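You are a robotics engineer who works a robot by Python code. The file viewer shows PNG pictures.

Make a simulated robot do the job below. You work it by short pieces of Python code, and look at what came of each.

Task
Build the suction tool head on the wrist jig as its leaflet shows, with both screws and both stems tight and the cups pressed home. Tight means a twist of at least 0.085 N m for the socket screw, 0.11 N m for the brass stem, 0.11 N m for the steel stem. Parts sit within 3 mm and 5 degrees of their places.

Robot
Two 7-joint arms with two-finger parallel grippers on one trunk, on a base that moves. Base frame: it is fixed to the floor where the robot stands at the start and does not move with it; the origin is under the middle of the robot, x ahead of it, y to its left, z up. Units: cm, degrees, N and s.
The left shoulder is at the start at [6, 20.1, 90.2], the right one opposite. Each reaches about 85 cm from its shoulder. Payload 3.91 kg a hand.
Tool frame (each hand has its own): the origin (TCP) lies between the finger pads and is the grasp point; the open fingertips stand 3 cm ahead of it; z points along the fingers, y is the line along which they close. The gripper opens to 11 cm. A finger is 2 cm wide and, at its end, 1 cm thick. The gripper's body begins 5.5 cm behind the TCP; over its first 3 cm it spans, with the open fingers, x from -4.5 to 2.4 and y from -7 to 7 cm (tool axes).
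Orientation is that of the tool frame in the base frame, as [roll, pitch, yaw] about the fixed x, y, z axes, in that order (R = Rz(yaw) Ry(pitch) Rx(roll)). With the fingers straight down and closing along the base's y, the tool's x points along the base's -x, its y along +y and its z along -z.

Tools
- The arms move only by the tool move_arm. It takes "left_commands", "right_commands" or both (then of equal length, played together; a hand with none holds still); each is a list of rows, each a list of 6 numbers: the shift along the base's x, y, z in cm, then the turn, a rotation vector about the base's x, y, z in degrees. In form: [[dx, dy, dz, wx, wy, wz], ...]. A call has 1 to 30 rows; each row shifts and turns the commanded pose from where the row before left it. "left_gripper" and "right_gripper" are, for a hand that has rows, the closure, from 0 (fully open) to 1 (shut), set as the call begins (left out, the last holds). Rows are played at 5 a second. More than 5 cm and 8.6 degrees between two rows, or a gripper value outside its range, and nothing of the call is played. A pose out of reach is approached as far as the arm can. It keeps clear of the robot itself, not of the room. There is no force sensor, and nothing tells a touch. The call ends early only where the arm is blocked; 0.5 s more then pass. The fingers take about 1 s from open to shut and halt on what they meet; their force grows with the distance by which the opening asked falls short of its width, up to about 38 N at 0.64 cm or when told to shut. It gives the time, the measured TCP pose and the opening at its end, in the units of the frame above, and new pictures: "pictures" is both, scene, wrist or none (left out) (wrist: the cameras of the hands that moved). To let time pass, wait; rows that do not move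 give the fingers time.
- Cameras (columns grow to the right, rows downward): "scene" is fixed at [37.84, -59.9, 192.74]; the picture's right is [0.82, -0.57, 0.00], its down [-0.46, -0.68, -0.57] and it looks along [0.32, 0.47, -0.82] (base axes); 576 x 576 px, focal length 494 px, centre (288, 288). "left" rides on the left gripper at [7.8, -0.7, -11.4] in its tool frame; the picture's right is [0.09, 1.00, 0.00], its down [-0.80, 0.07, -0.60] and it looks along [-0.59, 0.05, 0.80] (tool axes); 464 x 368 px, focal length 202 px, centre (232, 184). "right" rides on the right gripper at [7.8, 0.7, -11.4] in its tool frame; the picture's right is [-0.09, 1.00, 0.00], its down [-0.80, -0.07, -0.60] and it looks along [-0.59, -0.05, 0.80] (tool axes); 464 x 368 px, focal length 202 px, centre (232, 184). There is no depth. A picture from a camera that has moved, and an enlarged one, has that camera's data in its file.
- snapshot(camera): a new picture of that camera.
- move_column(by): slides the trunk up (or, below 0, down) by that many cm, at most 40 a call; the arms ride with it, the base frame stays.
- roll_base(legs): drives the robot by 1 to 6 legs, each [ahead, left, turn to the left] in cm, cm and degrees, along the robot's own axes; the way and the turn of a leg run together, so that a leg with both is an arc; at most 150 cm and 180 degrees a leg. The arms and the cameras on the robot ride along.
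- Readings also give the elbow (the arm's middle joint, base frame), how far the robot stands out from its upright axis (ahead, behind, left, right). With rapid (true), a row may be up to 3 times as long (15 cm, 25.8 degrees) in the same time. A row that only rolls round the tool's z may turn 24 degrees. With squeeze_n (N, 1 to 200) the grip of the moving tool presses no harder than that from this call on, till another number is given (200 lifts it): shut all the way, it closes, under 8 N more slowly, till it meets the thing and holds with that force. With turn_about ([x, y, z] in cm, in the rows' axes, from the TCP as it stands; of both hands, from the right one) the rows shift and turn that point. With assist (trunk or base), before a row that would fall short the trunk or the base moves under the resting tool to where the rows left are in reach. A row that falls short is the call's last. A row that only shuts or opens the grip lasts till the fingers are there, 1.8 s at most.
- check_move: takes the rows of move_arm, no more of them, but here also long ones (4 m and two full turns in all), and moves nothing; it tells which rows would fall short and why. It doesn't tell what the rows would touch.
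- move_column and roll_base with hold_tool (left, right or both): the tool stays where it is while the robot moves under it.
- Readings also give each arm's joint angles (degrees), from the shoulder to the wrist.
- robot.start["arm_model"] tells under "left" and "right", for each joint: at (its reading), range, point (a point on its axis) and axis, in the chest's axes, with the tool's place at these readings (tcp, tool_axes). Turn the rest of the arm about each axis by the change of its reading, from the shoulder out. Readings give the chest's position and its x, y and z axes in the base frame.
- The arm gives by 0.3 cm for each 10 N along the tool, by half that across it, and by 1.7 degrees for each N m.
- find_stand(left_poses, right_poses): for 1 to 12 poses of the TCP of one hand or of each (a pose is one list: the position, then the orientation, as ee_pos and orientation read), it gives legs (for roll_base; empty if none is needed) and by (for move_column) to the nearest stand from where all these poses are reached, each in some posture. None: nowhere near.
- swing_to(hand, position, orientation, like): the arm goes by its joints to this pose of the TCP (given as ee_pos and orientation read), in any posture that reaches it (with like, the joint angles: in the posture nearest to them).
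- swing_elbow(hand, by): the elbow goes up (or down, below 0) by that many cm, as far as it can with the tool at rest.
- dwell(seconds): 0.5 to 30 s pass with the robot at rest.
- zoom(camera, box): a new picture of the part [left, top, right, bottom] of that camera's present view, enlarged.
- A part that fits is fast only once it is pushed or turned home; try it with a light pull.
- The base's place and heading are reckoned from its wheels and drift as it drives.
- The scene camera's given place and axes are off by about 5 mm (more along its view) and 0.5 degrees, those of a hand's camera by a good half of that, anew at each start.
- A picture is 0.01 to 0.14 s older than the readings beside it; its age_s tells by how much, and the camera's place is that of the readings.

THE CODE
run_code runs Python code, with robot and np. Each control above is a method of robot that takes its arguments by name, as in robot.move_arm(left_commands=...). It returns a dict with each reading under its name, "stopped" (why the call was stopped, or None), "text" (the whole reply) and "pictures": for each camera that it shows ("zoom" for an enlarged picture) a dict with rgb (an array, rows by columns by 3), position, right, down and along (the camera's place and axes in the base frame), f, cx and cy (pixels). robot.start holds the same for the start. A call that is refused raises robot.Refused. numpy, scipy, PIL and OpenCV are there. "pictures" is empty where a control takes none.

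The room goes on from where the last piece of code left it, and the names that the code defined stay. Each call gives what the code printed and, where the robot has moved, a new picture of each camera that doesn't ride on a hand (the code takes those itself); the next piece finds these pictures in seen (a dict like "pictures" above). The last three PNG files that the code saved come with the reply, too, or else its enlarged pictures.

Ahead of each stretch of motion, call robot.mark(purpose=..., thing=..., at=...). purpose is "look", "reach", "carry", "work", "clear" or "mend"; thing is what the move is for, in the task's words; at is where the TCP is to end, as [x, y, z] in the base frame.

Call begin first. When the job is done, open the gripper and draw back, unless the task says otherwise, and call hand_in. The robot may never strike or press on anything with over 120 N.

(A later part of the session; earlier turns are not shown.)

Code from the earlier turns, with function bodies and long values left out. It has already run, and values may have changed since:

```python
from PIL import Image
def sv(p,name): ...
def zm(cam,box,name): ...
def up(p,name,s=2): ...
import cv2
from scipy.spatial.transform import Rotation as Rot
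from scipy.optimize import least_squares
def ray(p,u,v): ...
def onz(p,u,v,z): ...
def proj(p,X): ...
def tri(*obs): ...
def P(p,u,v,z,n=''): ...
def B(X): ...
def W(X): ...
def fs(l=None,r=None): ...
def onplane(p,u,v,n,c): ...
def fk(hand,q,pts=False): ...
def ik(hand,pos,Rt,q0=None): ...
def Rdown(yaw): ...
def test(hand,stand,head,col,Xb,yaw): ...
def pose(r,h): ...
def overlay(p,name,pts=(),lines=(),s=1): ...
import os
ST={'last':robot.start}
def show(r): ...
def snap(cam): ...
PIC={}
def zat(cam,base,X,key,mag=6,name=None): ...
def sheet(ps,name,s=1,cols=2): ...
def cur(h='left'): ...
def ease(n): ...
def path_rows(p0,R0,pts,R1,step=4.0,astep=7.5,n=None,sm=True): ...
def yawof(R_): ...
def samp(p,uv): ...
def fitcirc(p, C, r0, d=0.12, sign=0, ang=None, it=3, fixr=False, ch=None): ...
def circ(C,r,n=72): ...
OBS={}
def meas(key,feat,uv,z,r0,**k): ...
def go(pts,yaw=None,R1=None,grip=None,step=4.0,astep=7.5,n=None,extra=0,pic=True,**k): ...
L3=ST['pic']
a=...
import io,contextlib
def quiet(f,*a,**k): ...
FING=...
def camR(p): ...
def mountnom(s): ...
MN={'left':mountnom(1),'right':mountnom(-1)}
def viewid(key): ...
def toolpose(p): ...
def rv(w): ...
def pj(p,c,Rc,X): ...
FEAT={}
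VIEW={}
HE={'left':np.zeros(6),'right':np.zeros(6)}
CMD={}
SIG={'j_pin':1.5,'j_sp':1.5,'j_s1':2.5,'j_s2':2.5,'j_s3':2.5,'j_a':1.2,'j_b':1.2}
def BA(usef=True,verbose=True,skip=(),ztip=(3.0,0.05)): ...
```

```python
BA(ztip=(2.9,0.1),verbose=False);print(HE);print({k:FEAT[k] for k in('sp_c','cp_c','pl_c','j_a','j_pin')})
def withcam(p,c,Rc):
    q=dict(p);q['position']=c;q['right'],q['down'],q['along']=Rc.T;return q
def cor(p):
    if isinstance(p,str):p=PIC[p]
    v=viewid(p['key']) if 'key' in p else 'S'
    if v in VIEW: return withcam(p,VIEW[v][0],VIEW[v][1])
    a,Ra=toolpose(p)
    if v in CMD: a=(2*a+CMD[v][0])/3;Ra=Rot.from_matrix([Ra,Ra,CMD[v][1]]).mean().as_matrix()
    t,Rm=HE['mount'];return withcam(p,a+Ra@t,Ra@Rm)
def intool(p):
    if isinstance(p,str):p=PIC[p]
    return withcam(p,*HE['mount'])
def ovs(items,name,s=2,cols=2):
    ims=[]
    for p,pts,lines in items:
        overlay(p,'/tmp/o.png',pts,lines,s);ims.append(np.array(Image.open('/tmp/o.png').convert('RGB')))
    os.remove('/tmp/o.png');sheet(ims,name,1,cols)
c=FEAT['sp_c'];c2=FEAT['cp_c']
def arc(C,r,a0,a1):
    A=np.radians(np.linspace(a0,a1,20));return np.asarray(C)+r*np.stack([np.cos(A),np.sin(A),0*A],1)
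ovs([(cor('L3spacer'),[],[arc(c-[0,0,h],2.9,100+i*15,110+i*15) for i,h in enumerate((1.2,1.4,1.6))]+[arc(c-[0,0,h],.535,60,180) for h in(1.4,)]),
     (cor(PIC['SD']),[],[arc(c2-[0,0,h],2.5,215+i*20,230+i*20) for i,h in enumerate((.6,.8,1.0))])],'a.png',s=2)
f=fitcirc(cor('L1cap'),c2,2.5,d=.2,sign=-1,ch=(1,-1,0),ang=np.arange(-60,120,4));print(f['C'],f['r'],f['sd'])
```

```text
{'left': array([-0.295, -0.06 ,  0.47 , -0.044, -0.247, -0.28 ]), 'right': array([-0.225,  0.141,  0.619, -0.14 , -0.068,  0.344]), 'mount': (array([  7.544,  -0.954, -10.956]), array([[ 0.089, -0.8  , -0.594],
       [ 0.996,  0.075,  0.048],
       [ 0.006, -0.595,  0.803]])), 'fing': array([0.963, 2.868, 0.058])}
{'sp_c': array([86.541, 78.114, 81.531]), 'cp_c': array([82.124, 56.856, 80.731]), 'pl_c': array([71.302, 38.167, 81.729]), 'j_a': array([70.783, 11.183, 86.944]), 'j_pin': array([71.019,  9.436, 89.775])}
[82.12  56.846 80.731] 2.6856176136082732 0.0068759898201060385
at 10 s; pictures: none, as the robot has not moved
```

View /workdir/runs/start0/a.png

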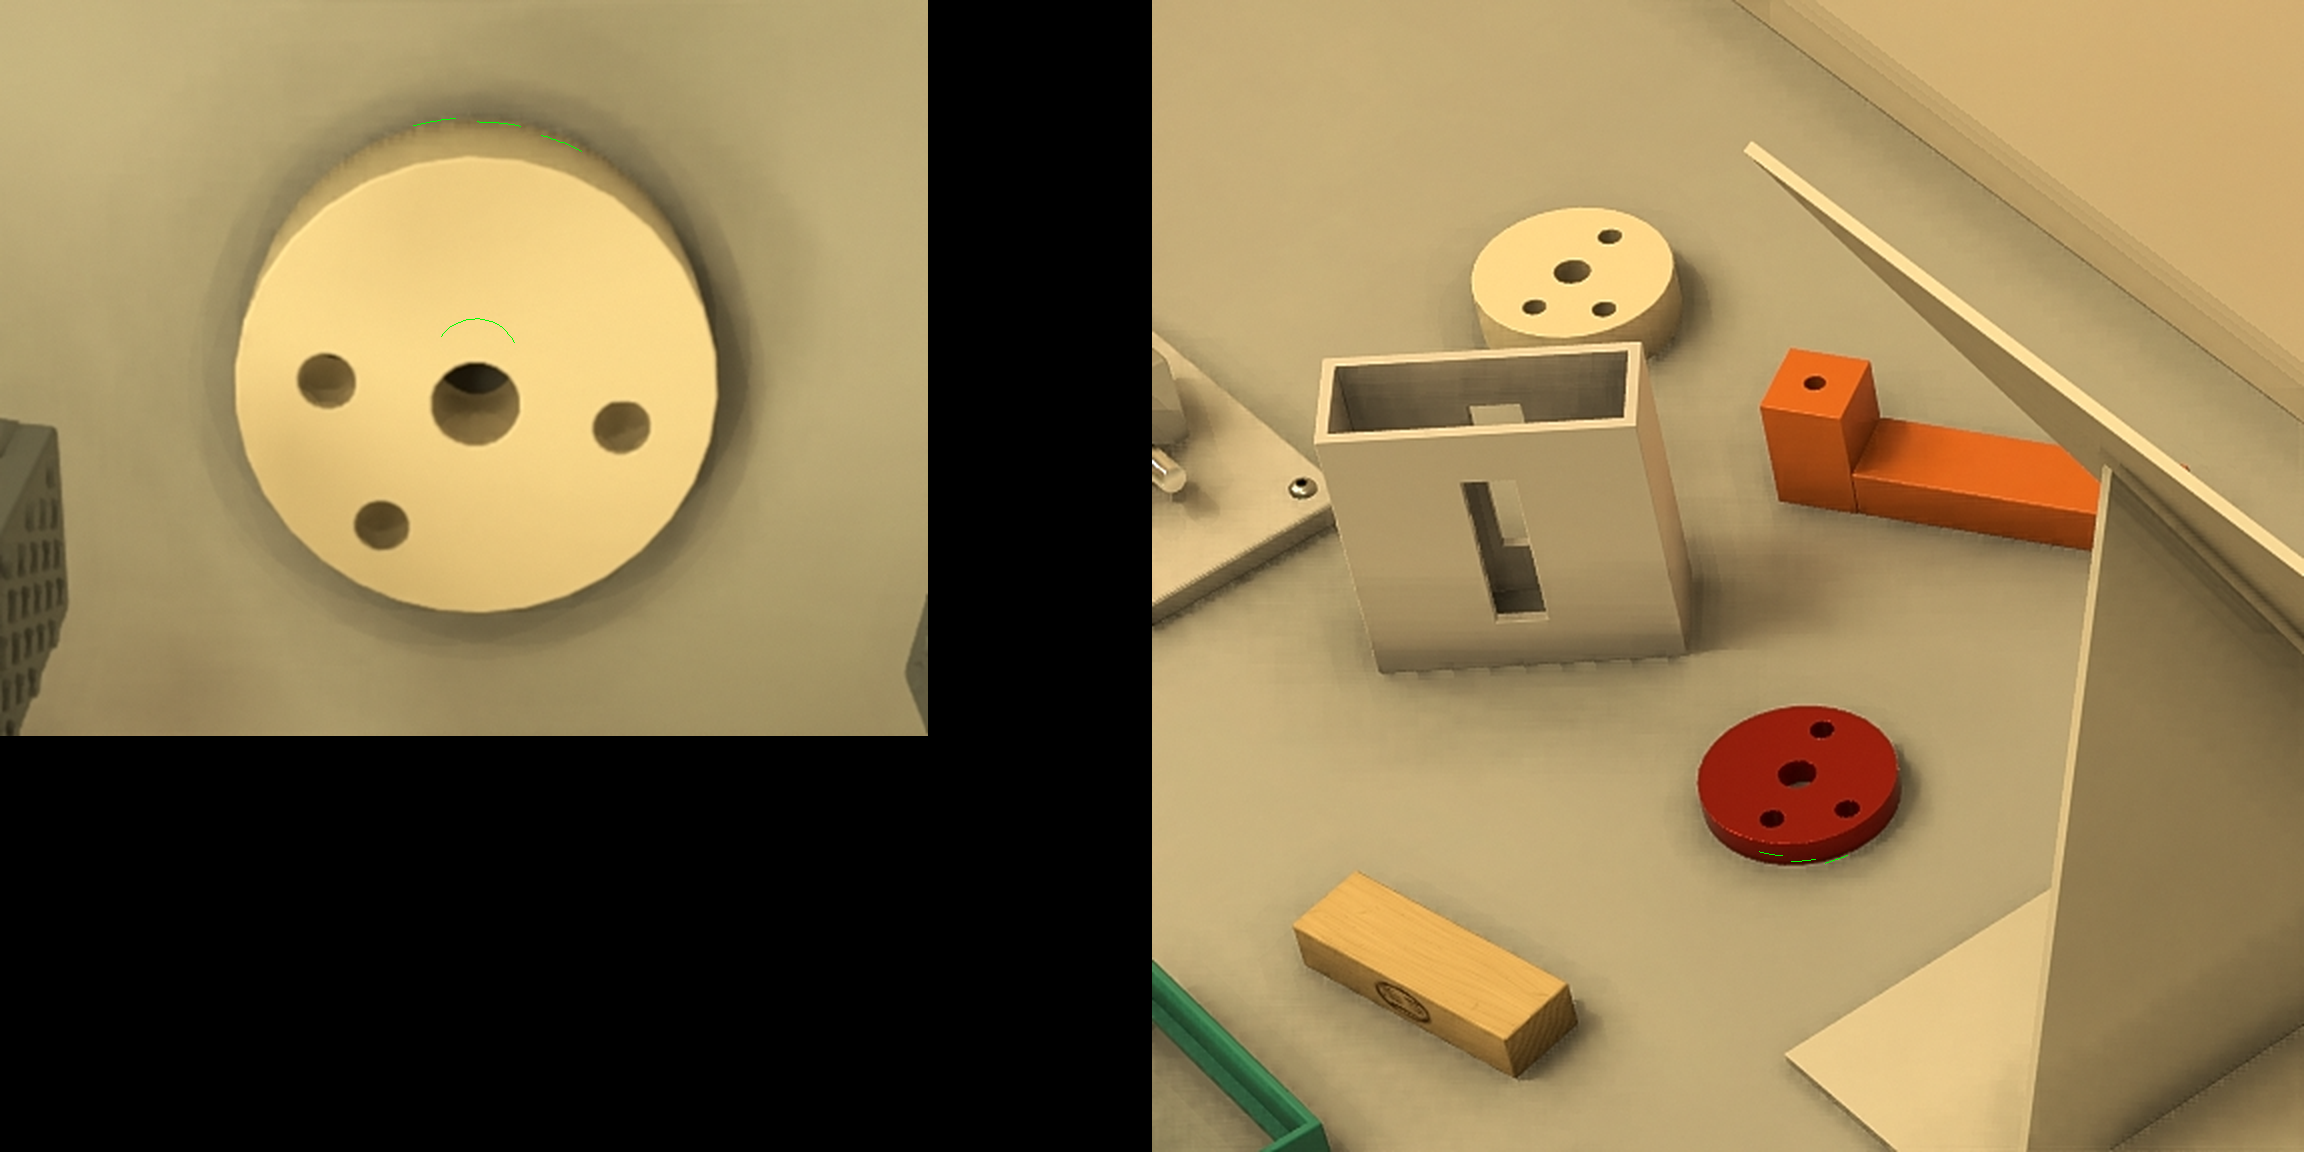

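```python
NV={'n':3}
def view(items,name=None,s=1.5,cols=2):
    NV['n']+=1;v='L%d'%NV['n'];CMD[v]=ST['cmd'];base=ST['pic'];base['cam']='left';base['key']=v+'full';base['rd']={k:x for k,x in ST['last'].items() if k not in('pictures','text')};PIC[v+'full']=base
    cb=cor(base);ps=[zat('left',cb,X,v+n,mag=m) for n,X,m in items]
    if name: sheet([np.array(Image.fromarray(base['rgb']))]+ps,name,s,cols)
    print('view',v);return v
r=go([[86.54,78.11,86.5],[86.54,78.11,83.45]],step=2.5,grip=0.33)
pl,Rl=cur()
v=view([('spacer',FEAT['sp_c'],3),('f0',pl+Rl@np.array([0,-3.6,2.6]),6),('f1',pl+Rl@np.array([0,3.6,2.6]),6)],'a.png')
for n,r0 in zip(('sp_c','sp_a','sp_b','sp_p','sp_rim'),(.535,.347,.347,.347,2.9)):
    meas(v+'spacer',n,proj(cor(v+'spacer'),FEAT[n]),81.85,r0,sign=1 if r0<1 else -1,d=.15)
BA(ztip=(2.9,0.1),verbose=False);print(HE,FEAT['sp_c'],VIEW[v][2])
```

```text
t 11.2 stopped None L [86.51, 78.3, 83.64] [-179.9, -0.1, 120.0] w 7.41 q [27.1, 57.2, 2.4, 41.0, -20.9, 73.8, -81.8] el [58.62, 67.32, 113.06]
  rows 4 err [-0.03  0.19  0.19] [0.037 0.137 0.   ]
view L4
L4spacer sp_c [86.7   78.286 81.85 ] r 0.536 sd 0.004 n 72
L4spacer sp_a [85.063 77.511 81.85 ] r 0.346 sd 0.007 n 72
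L4spacer sp_b [88.341 79.07  81.85 ] r 0.349 sd 0.004 n 72
L4spacer sp_p [86.67  76.262 81.85 ] r 0.348 sd 0.004 n 72
L4spacer sp_rim [86.703 78.291 81.85 ] r 2.910 sd 0.007 n 69
{'left': array([-0.293, -0.06 ,  0.475, -0.039, -0.252, -0.289]), 'right': array([-0.215,  0.146,  0.623, -0.138, -0.066,  0.337]), 'mount': (array([  7.541,  -0.952, -10.953]), array([[ 0.089, -0.8  , -0.593],
       [ 0.996,  0.075,  0.048],
       [ 0.007, -0.595,  0.803]])), 'fing': array([0.963, 2.868, 0.057])} [86.527 78.105 81.545] [86.538 78.139 83.531]
at 11 s; pictures: scene, a.png
```

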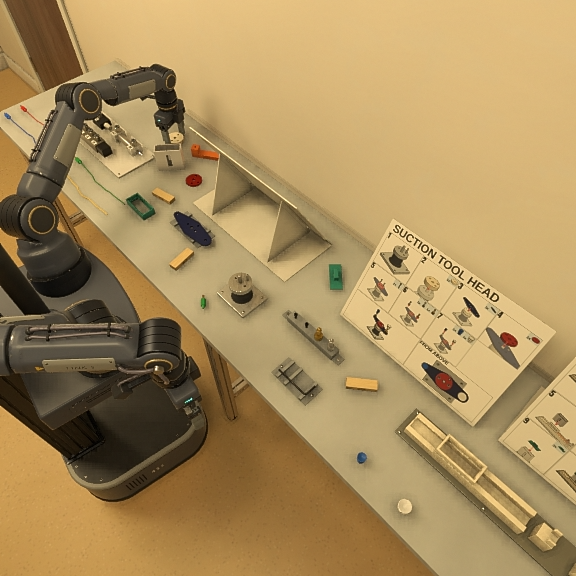

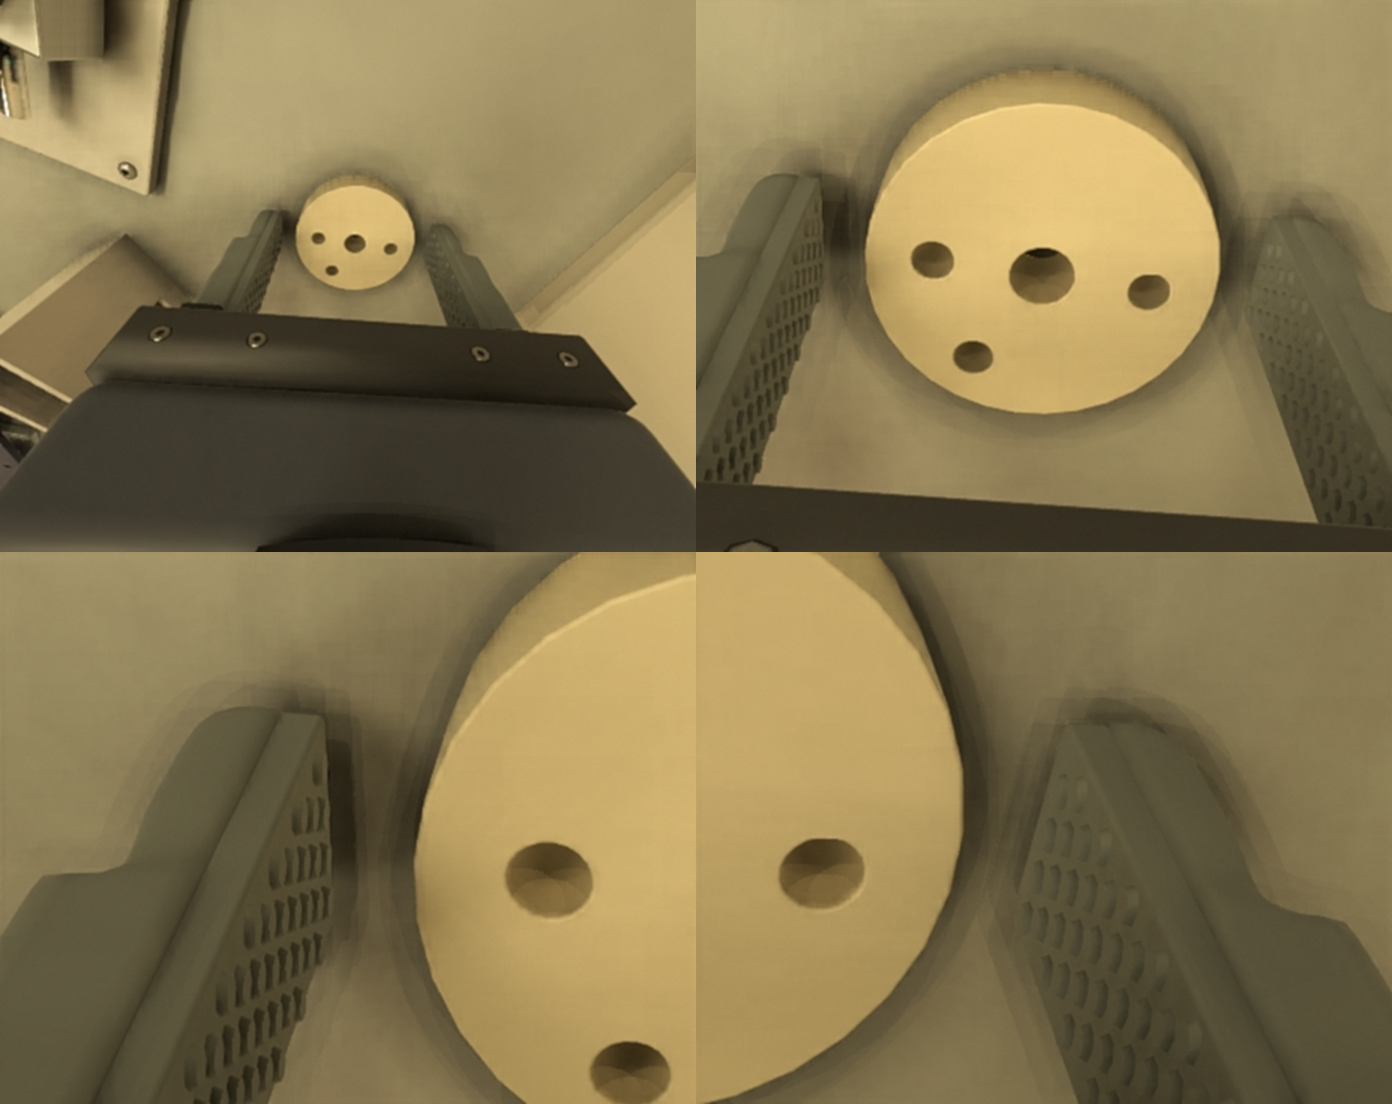

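```python
def grip(g,sq=None,pic=True):
    k={} if sq is None else {'squeeze_n':sq}
    r=robot.move_arm(left_commands=[[0.]*6],left_gripper=float(g),pictures='wrist' if pic else 'none',**k);show(r)
    if pic:ST['pic']=r['pictures']['left']
    return r
r=grip(1.0,25)
v=view([('spacer',FEAT['sp_c'],3)],'a.png')
def inhand(key,feats,guess,z=None):
    # feats: name->(r0,kwargs); works in a tool frame flipped so that z is up (x,y as the base at yaw 0)
    p=PIC[key];t,Rm=HE['mount'];F=Rdown(0);q=withcam(p,F@t,F@Rm);out={}
    for n,(r0,kw) in feats.items():
        g=np.array(guess[n],float)
        if z is not None:g[2]=z
        f=fitcirc(q,g,r0,**kw);out[n]=f['C'];print(n,f['C'],'r %.3f sd %.3f n %d'%(f['r'],f['sd'],f['n']))
    return out,q
def toH(X,a,Ra): return Rdown(0)@Ra.T@(np.asarray(X)-a)
SPF={'sp_c':(.53,dict(sign=1)),'sp_a':(.345,dict(sign=1)),'sp_b':(.345,dict(sign=1)),'sp_p':(.345,dict(sign=1)),'sp_rim':(2.9,dict(sign=-1))}
g={n:toH(FEAT[n],*VIEW['L4'][2:]) for n in SPF};print(g)
H0,q=inhand('L4spacer',SPF,g);H1,q=inhand(v+'spacer',SPF,g)
```

```text
t 12.5 stopped None L [86.56, 78.17, 83.53] [179.9, 0.2, 120.0] w 5.66 q [27.2, 57.1, 2.6, 41.2, -20.7, 73.6, -81.8] el [58.88, 67.26, 113.1]
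view L5
{'sp_c': array([ 0.026, -0.023, -1.986]), 'sp_a': array([-0.107, -1.818, -1.995]), 'sp_b': array([ 0.157,  1.771, -1.983]), 'sp_p': array([ 1.753, -1.052, -1.984]), 'sp_rim': array([ 0.026, -0.02 , -1.997])}
sp_c [ 0.025 -0.025 -1.986] r 0.533 sd 0.006 n 72
sp_a [-0.108 -1.818 -1.995] r 0.344 sd 0.006 n 72
sp_b [ 0.156  1.772 -1.983] r 0.346 sd 0.006 n 72
sp_p [ 1.754 -1.053 -1.984] r 0.345 sd 0.003 n 72
sp_rim [ 0.03  -0.022 -1.997] r 2.891 sd 0.006 n 70
sp_c [-0.043 -0.017 -1.986] r 0.529 sd 0.004 n 72
sp_a [-0.179 -1.8   -1.995] r 0.342 sd 0.005 n 72
sp_b [ 0.091  1.771 -1.983] r 0.344 sd 0.006 n 72
sp_p [ 1.672 -1.039 -1.984] r 0.343 sd 0.004 n 72
sp_rim [-0.04  -0.011 -1.997] r 2.872 sd 0.011 n 68
at 13 s; pictures: scene, a.png
```

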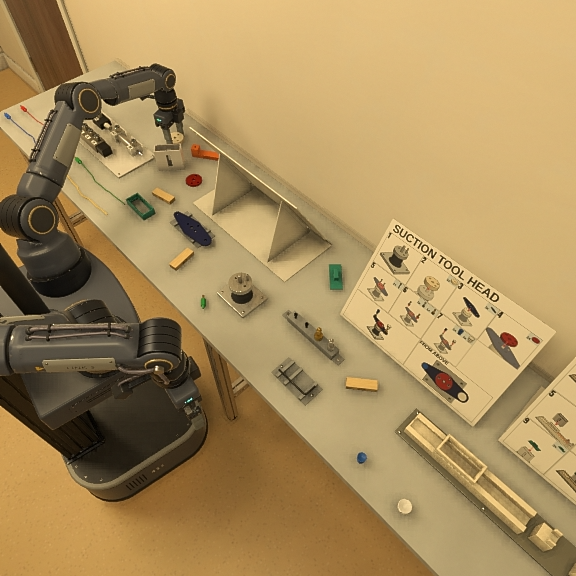

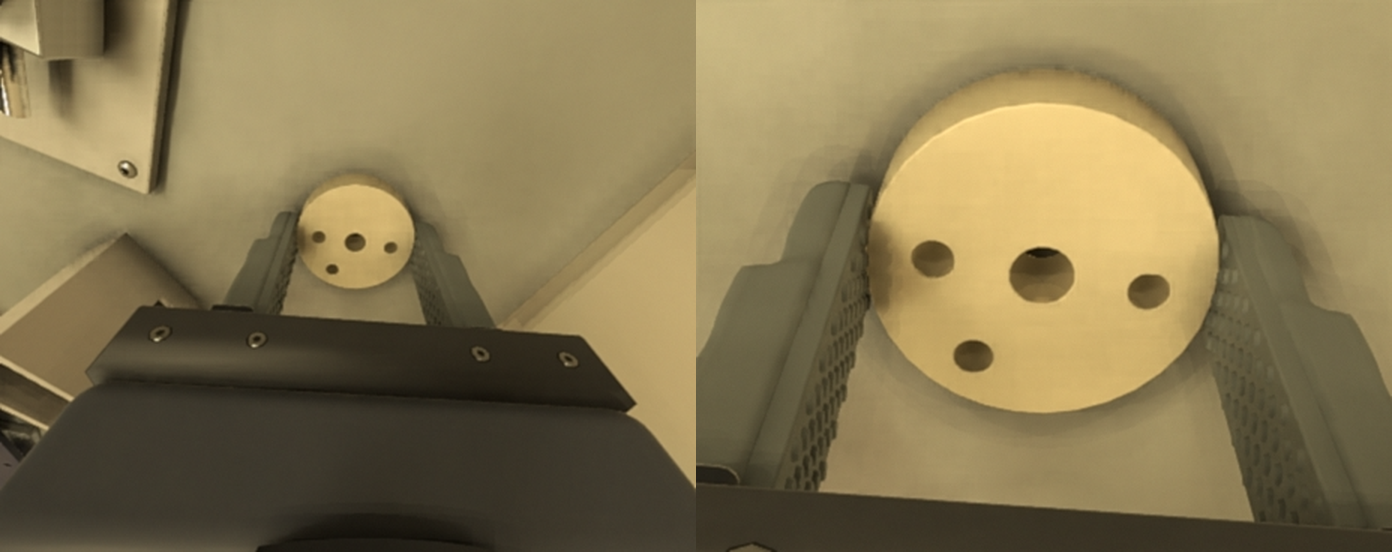

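```python
robot.mark(purpose='carry',thing='spacer',at=[71.0,9.4,90.4])
p0,R0_=ST['cmd']
pts=[[86.3,77.9,92],[82,74,99],[69,58,101],[66,32,101],[71,11,104]]
rows=path_rows(p0,R0_,pts,Rdown(13),4.3,7.5);print(len(rows),robot.check_move(left_commands=rows)['text'])
```

```text
22 every row is in reach
at 13 s; pictures: scene
```

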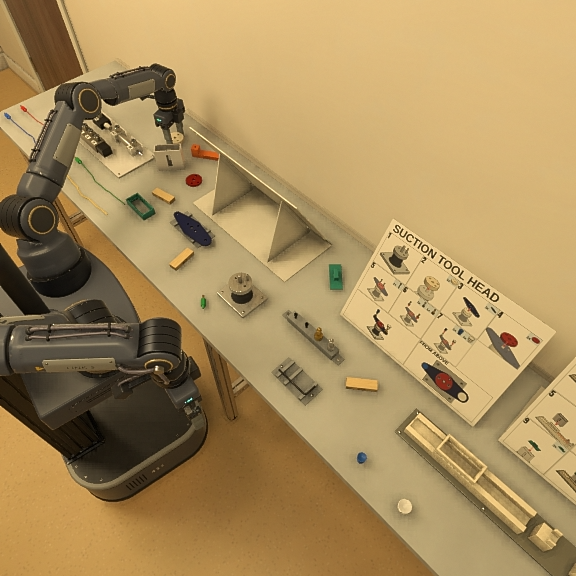

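```python
r=go([[86.3,77.9,92],[82,74,99],[69,58,101],[67,34,100],[71.5,18.5,98.5]],yaw=13,step=4.3)
pl,Rl=cur()
v=view([('jig',FEAT['j_pin']-[0,0,2],4),('base',FEAT['j_pin']-[0,0,7],3),('spacer',pl-[0,0,2],3)],'a.png')
```

```text
t 17.6 stopped None L [71.19, 18.32, 98.31] [179.6, 0.1, -166.9] w 2.67 q [-37.9, 46.8, 8.4, 74.5, -21.3, 74.8, 65.8] el [52.88, 42.28, 126.96]
  rows 20 err [-0.31 -0.18 -0.19] [ 0.412 -0.007  0.1  ]
view L6
at 18 s; pictures: scene, a.png
```

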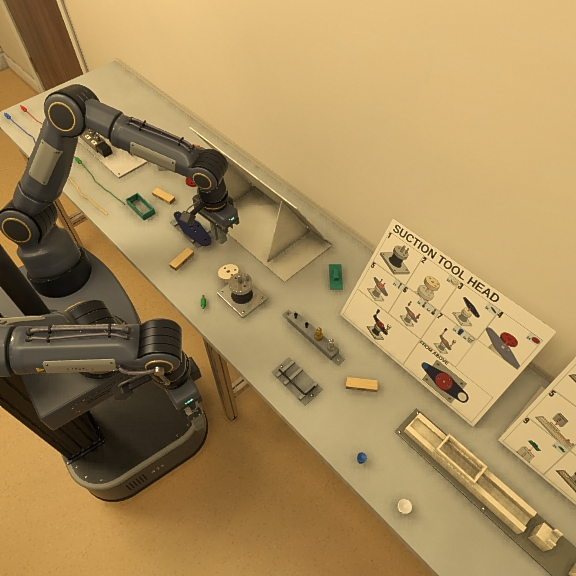

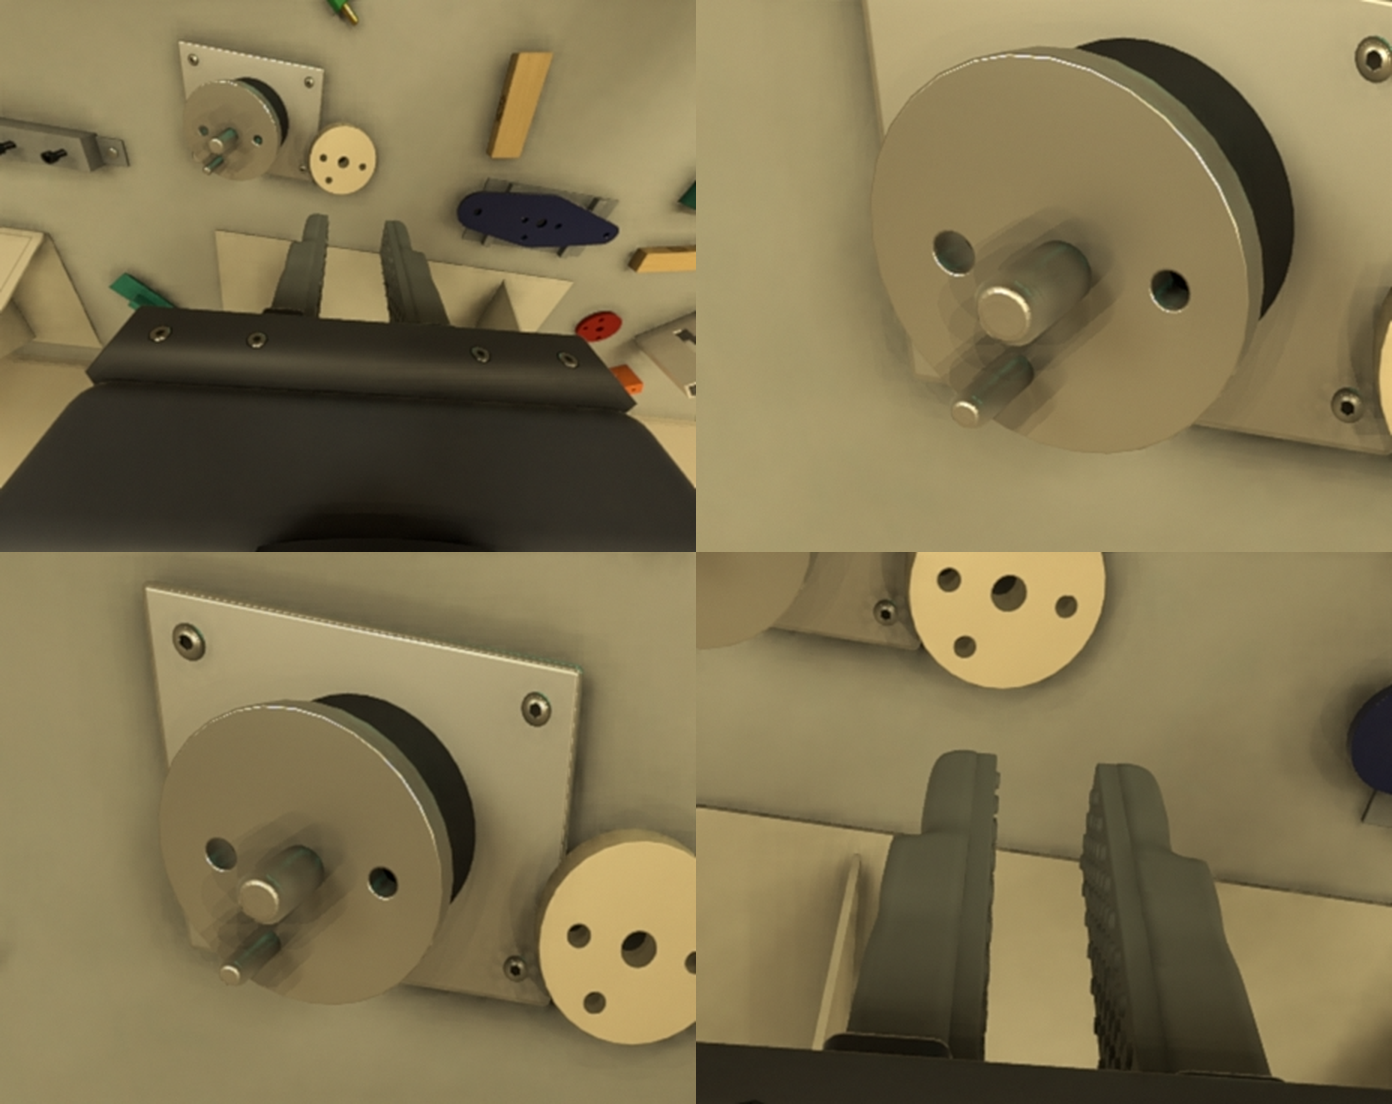

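```python
p=snap('left');ST['pic']=p
z=zm('scene',[190,240,286,336],'b.png');PIC['S2']=z
print(ST['last']['text'])
cb=cor('L6full')
a=[p,zat('left',cb,[71.5,17.5,82],'L6sp2',mag=4),zat('left',cb,[71,9.4,87],'L6jig2',mag=4),zat('left',cb,cur()[0]-[0,0,1.5],'L6fing',mag=3)]
sheet(a,'a.png',1.5)
```

```text
t: 17.6
left_ee_pos: [71.19, 18.32, 98.31]
left_orientation: [179.6, 0.1, -166.9]
left_width: 2.67
left_joint angles: [-37.9, 46.8, 8.4, 74.5, -21.3, 74.8, 65.8]
left_elbow: [52.88, 42.28, 126.96]
right_ee_pos: [42.76, -16.89, 102.02]
right_orientation: [180.0, -0.1, -179.8]
right_width: 10.99
right_joint angles: [-1.4, -32.2, -34.8, 115.4, -35.3, 82.1, -28.8]
right_elbow: [15.43, -2.13, 126.95]
left joints allow a turn about the tool's z of: [260.0, -150.0]
trunk travel left (down, up): [-44.6, 14.4]
robot x, y, heading: [27.26, 28.4, 0.3]
stands out: [48.9, 28.7, 29.7, 52.3]
chest position: [27.59, 28.15, 100.13]
chest axes: [[1.0, 0.0054, -0.0009], [-0.0054, 1.0, 0.0012], [0.0009, -0.0012, 1.0]]
at 18 s; pictures: b.png, a.png
```

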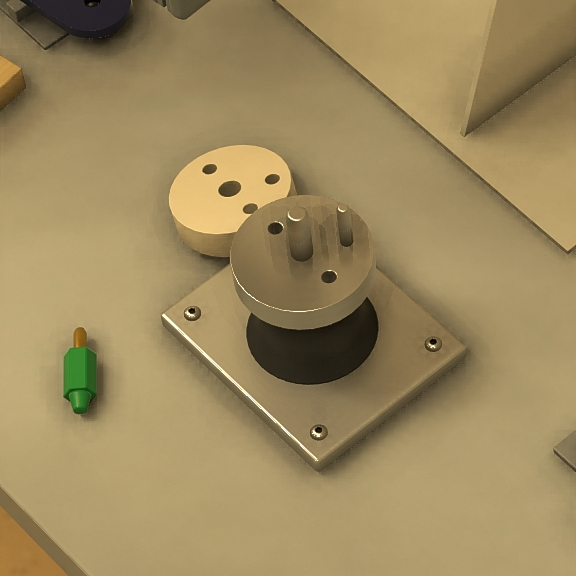

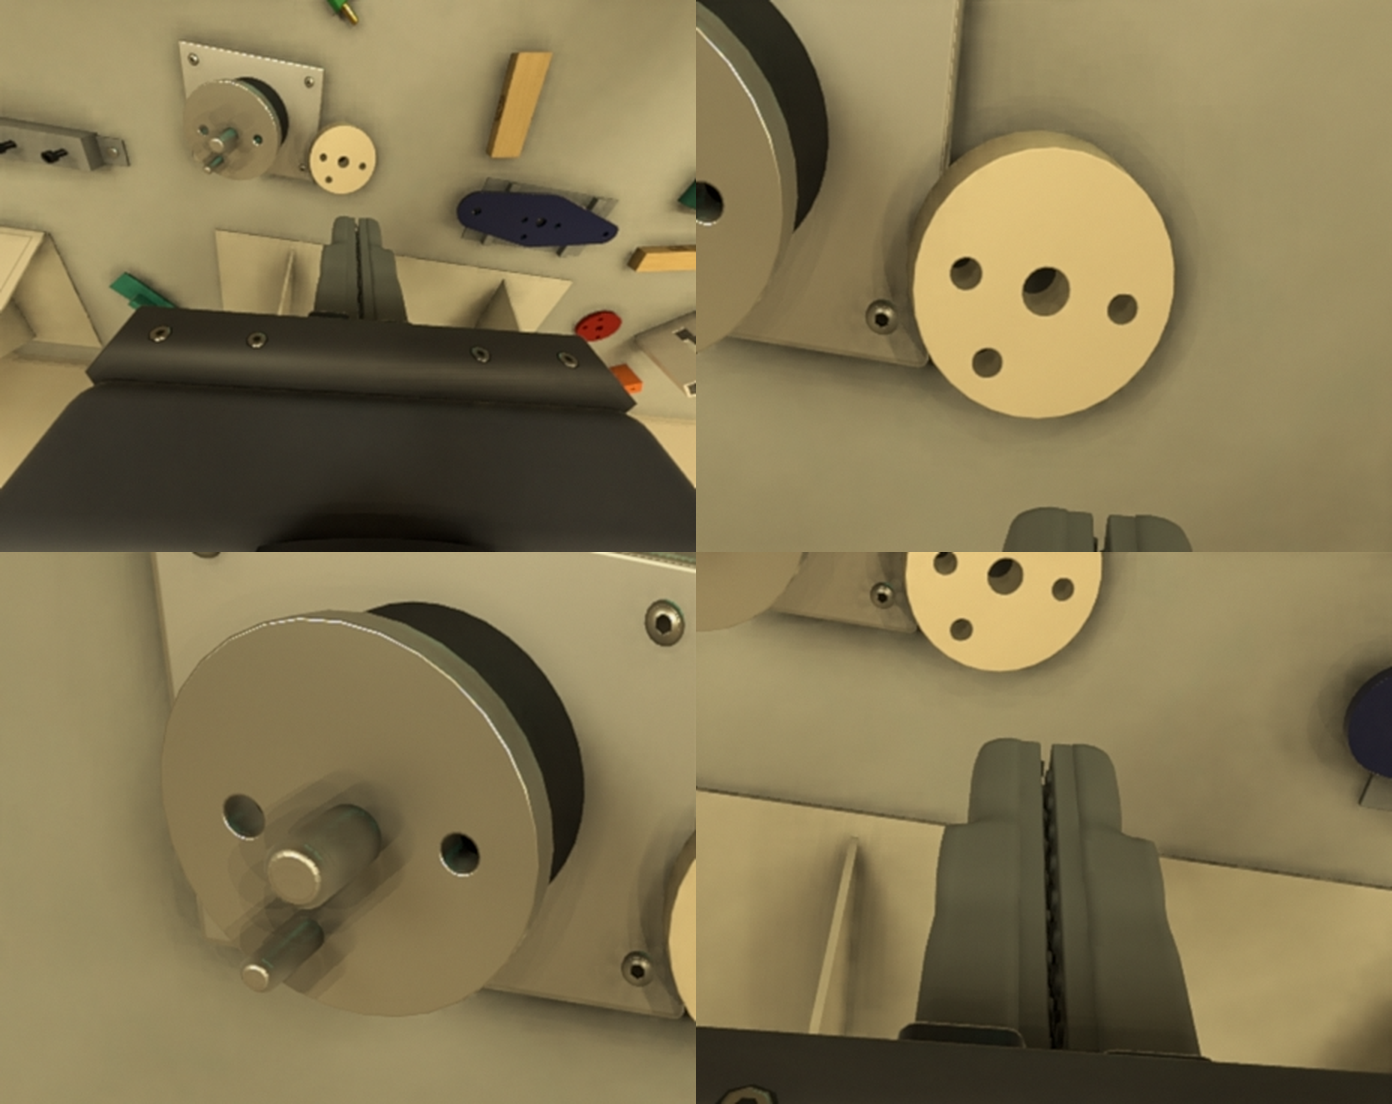

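```python
def shift(a,b,box):
    l,t,r_,bt=box
    A=cv2.cvtColor(a['rgb'],cv2.COLOR_RGB2GRAY).astype(np.float32);Bm=cv2.cvtColor(b['rgb'],cv2.COLOR_RGB2GRAY).astype(np.float32)
    M=np.array([[1,0,l],[0,1,t]],np.float32)
    cc,M=cv2.findTransformECC(A[t:bt,l:r_].copy(),Bm,M,cv2.MOTION_TRANSLATION,(3,200,1e-6),None,3)
    return np.round([M[0,2]-l,M[1,2]-t,cc],2)
for box in [(70,100,110,135),(0,10,70,85),(60,150,110,190),(215,118,265,140),(205,150,265,188),(90,215,125,235)]:
    print(box,shift(PIC['L4full'],PIC['L5full'],box))
def crop(p,box,s):
    return np.array(Image.fromarray(p['rgb']).crop(box).resize(((box[2]-box[0])*s,(box[3]-box[1])*s),Image.LANCZOS))
z=zat('left',cor('L6full'),cur()[0]-[0,0,2],'L6fing6',mag=6)
def enh(a):
    a=a.astype(float);lo,hi=np.percentile(a,[1,85]);return np.clip((a-lo)/(hi-lo)*255,0,255).astype(np.uint8)
sheet([enh(crop(z,(130,60,330,330),4)),enh(crop(PIC['L2f0'],(130,70,330,340),4))],'a.png')
sheet([enh(crop(PIC['L5spacer'],(40,100,160,260),6)),enh(crop(PIC['L5spacer'],(310,120,430,280),6))],'b.png')
```

```text
(70, 100, 110, 135) [ 0.02 -0.74  1.  ]
(0, 10, 70, 85) [-0.07 -0.83  0.99]
(60, 150, 110, 190) [ 0.38 -0.96  1.  ]
(215, 118, 265, 140) [ 0.11 -0.75  1.  ]
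(205, 150, 265, 188) [ 0.32 -0.8   0.96]
(90, 215, 125, 235) [-0.01  0.01  1.  ]
at 18 s; pictures: a.png, b.png
```

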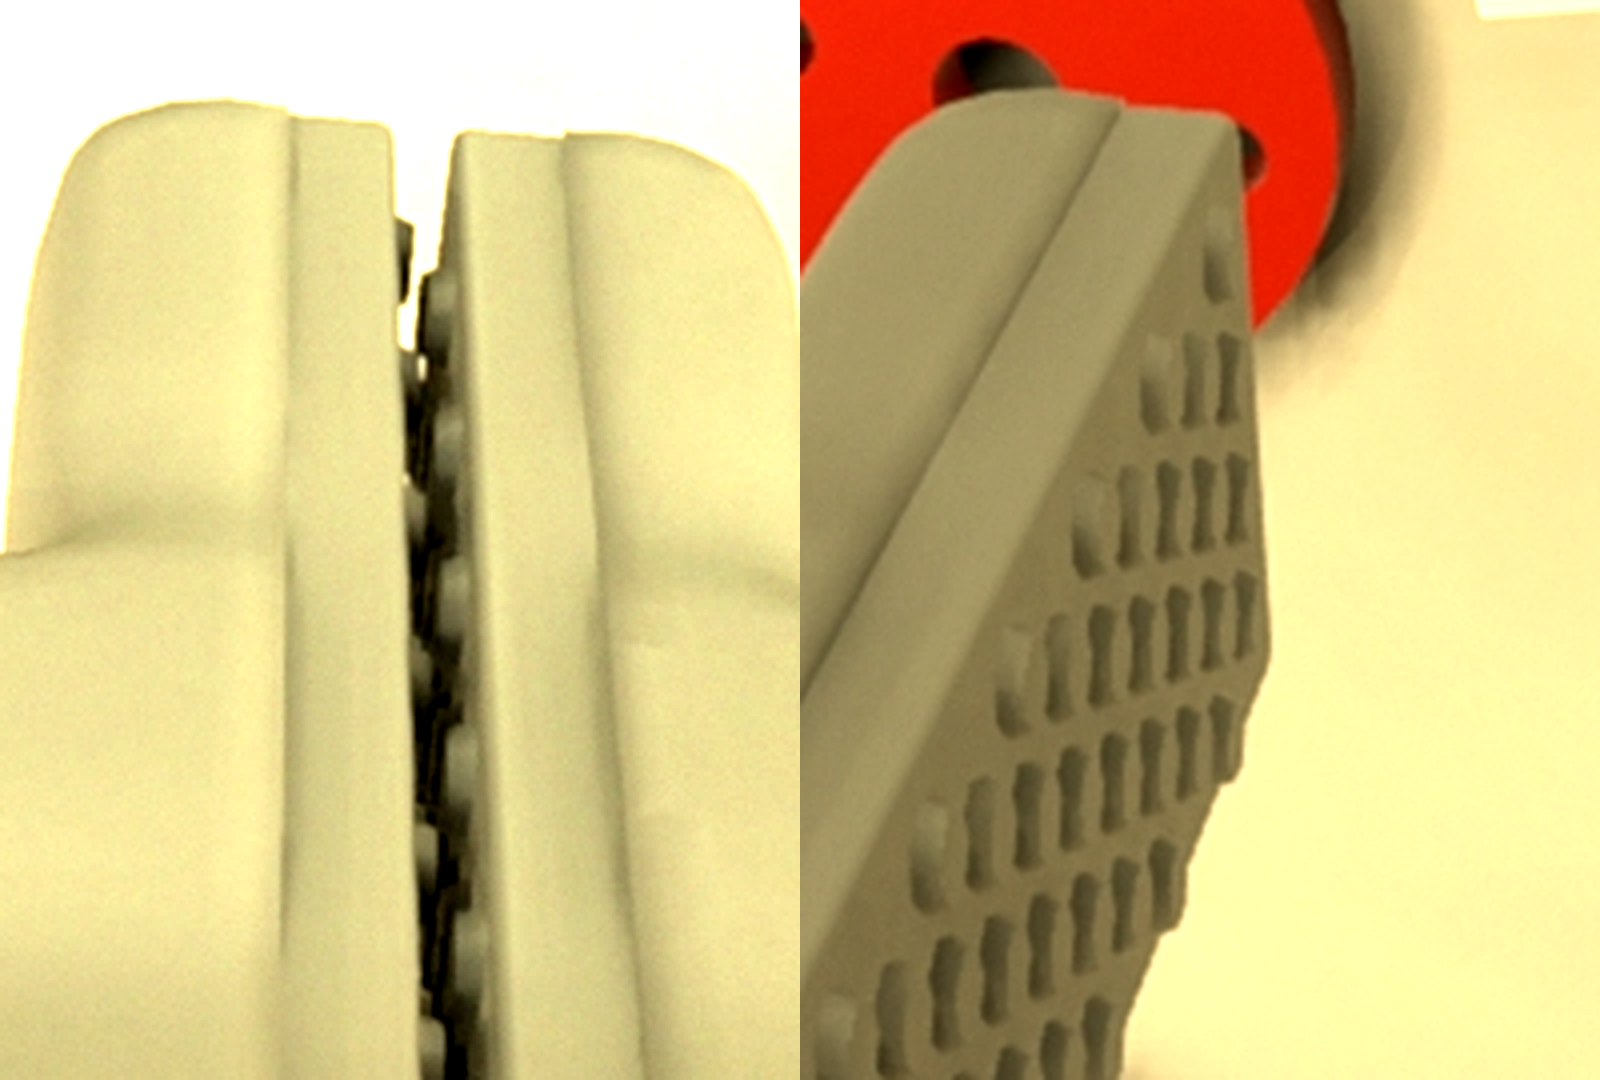

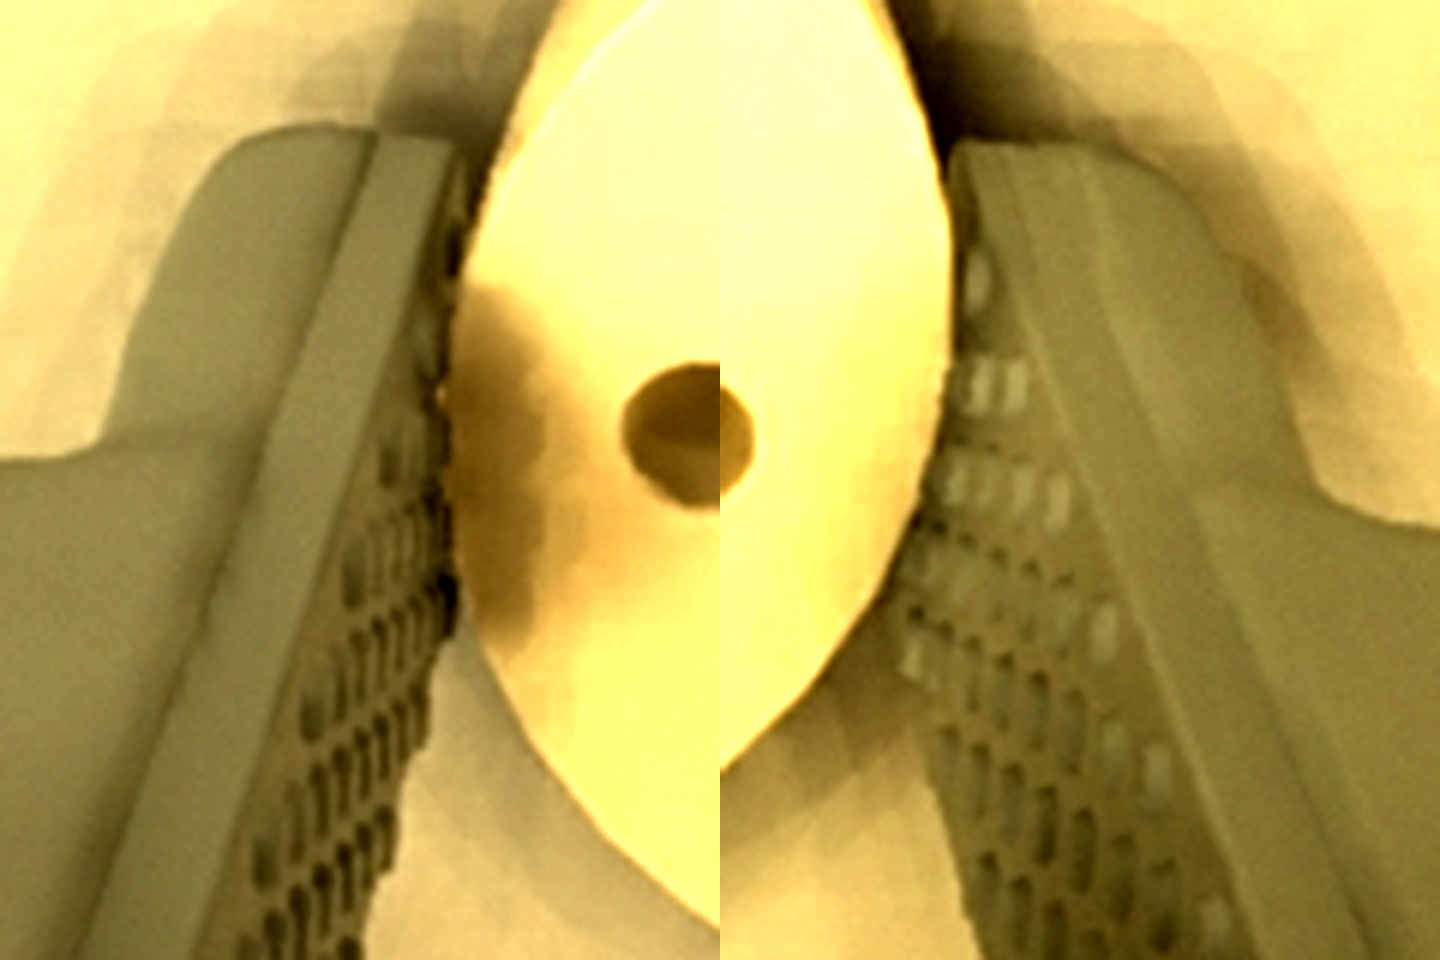

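```python
NV['n']=7
for k,k2 in (('L6sp2','L7sp'),('L6jig2','L7jig')):
    p=PIC.pop(k);p['key']=k2;PIC[k2]=p
    t,Rm=MN['left'];Ra=camR(p)@Rm.T;a=np.array(p['position'])-Ra@t
    p['rd']=dict(p['rd']);p['rd']['left_ee_pos']=list(a);p['rd']['left_orientation']=list(Rot.from_matrix(Ra).as_euler('xyz',degrees=True))
print(a,p['rd']['left_orientation'])
CMD['L7']=ST['cmd']
cb=cor('L7jig')
for n,X,m in [('base',[69,9.4,81.2],3),('plate',FEAT['pl_c'],3),('cap',FEAT['cp_c'],6)]:
    q=zat('left',cb,X,'L7'+n,mag=m);q['rd']=p['rd']
def measc(key,feat,r0,X=None,store=True,**k):
    p=cor(key);X=FEAT[feat] if X is None else X
    f=fitcirc(p,X,r0,**k)
    if store:OBS[(key,feat)]=(PIC[key],*f['uv'])
    print(key,feat,f['C'],'r %.3f sd %.3f n %d'%(f['r'],f['sd'],f['n']));return f
PIC['SJ']['key']='SJ';PIC['S2']['key']='S2'
its=[]
for key in('L7jig','R1jig','L1jig','SJ'):
    p=cor(key);Ls=[]
    for n,r0,kw in [('j_a',.3,dict(d=.15)),('j_b',.3,dict(d=.15)),('j_pin',.36,dict(d=.13)),('j_sp',.2,dict(d=.1))]:
        if key=='L1jig' and n=='j_b':continue
        X=FEAT[n]
        if key=='L7jig': X=onz(p,*{'j_a':(460/1.5,302/1.5),'j_b':(243/1.5,265/1.5),'j_pin':(294/1.5,323/1.5),'j_sp':(256/1.5,424/1.5)}[n],X[2])
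        f=measc(key,n,r0,X,store=False,**kw);Ls.append(circ(f['C'],f['r']))
    f=measc(key,'j_rim',3.2,np.r_[f['C'][:2]-(FEAT['j_sp']-FEAT['j_pin'])[:2],FEAT['j_a'][2]],store=False,d=.15);Ls.append(circ(f['C'],f['r']))
    its.append((p,[],Ls))
ovs(its[:2],'a.png');ovs(its[2:],'b.png')
```

```text
[71.46  18.134 98.253] [np.float64(179.80570961799873), np.float64(0.1492697887812514), np.float64(-166.83023966516274)]
L7jig j_a [70.982 11.157 86.96 ] r 0.324 sd 0.009 n 72
L7jig j_b [71.509  7.624 87.016] r 0.334 sd 0.004 n 72
L7jig j_pin [71.279  9.365 89.79 ] r 0.383 sd 0.008 n 63
L7jig j_sp [73.225  8.756 89.377] r 0.223 sd 0.013 n 58
L7jig j_rim [71.259  9.388 86.96 ] r 3.127 sd 0.014 n 57
R1jig j_a [70.785 11.203 86.96 ] r 0.304 sd 0.011 n 70
R1jig j_b [71.308  7.657 87.016] r 0.316 sd 0.013 n 70
R1jig j_pin [71.074  9.427 89.79 ] r 0.397 sd 0.013 n 52
R1jig j_sp [72.967  8.812 89.377] r 0.188 sd 0.014 n 52
R1jig j_rim [71.049  9.423 86.96 ] r 3.140 sd 0.015 n 58
L1jig j_a [70.782 11.22  86.96 ] r 0.326 sd 0.011 n 68
L1jig j_pin [71.015  9.409 89.79 ] r 0.380 sd 0.018 n 35
L1jig j_sp [72.993  8.749 89.377] r 0.204 sd 0.016 n 51
L1jig j_rim [71.062  9.457 86.96 ] r 3.129 sd 0.010 n 55
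SJ j_a [70.778 11.169 86.96 ] r 0.323 sd 0.009 n 67
SJ j_b [71.303  7.58  87.016] r 0.328 sd 0.008 n 70
SJ j_pin [71.051  9.432 89.79 ] r 0.380 sd 0.010 n 56
SJ j_sp [72.985  8.84  89.377] r 0.216 sd 0.013 n 56
SJ j_rim [71.054  9.391 86.96 ] r 3.126 sd 0.012 n 62
at 18 s; pictures: a.png
```

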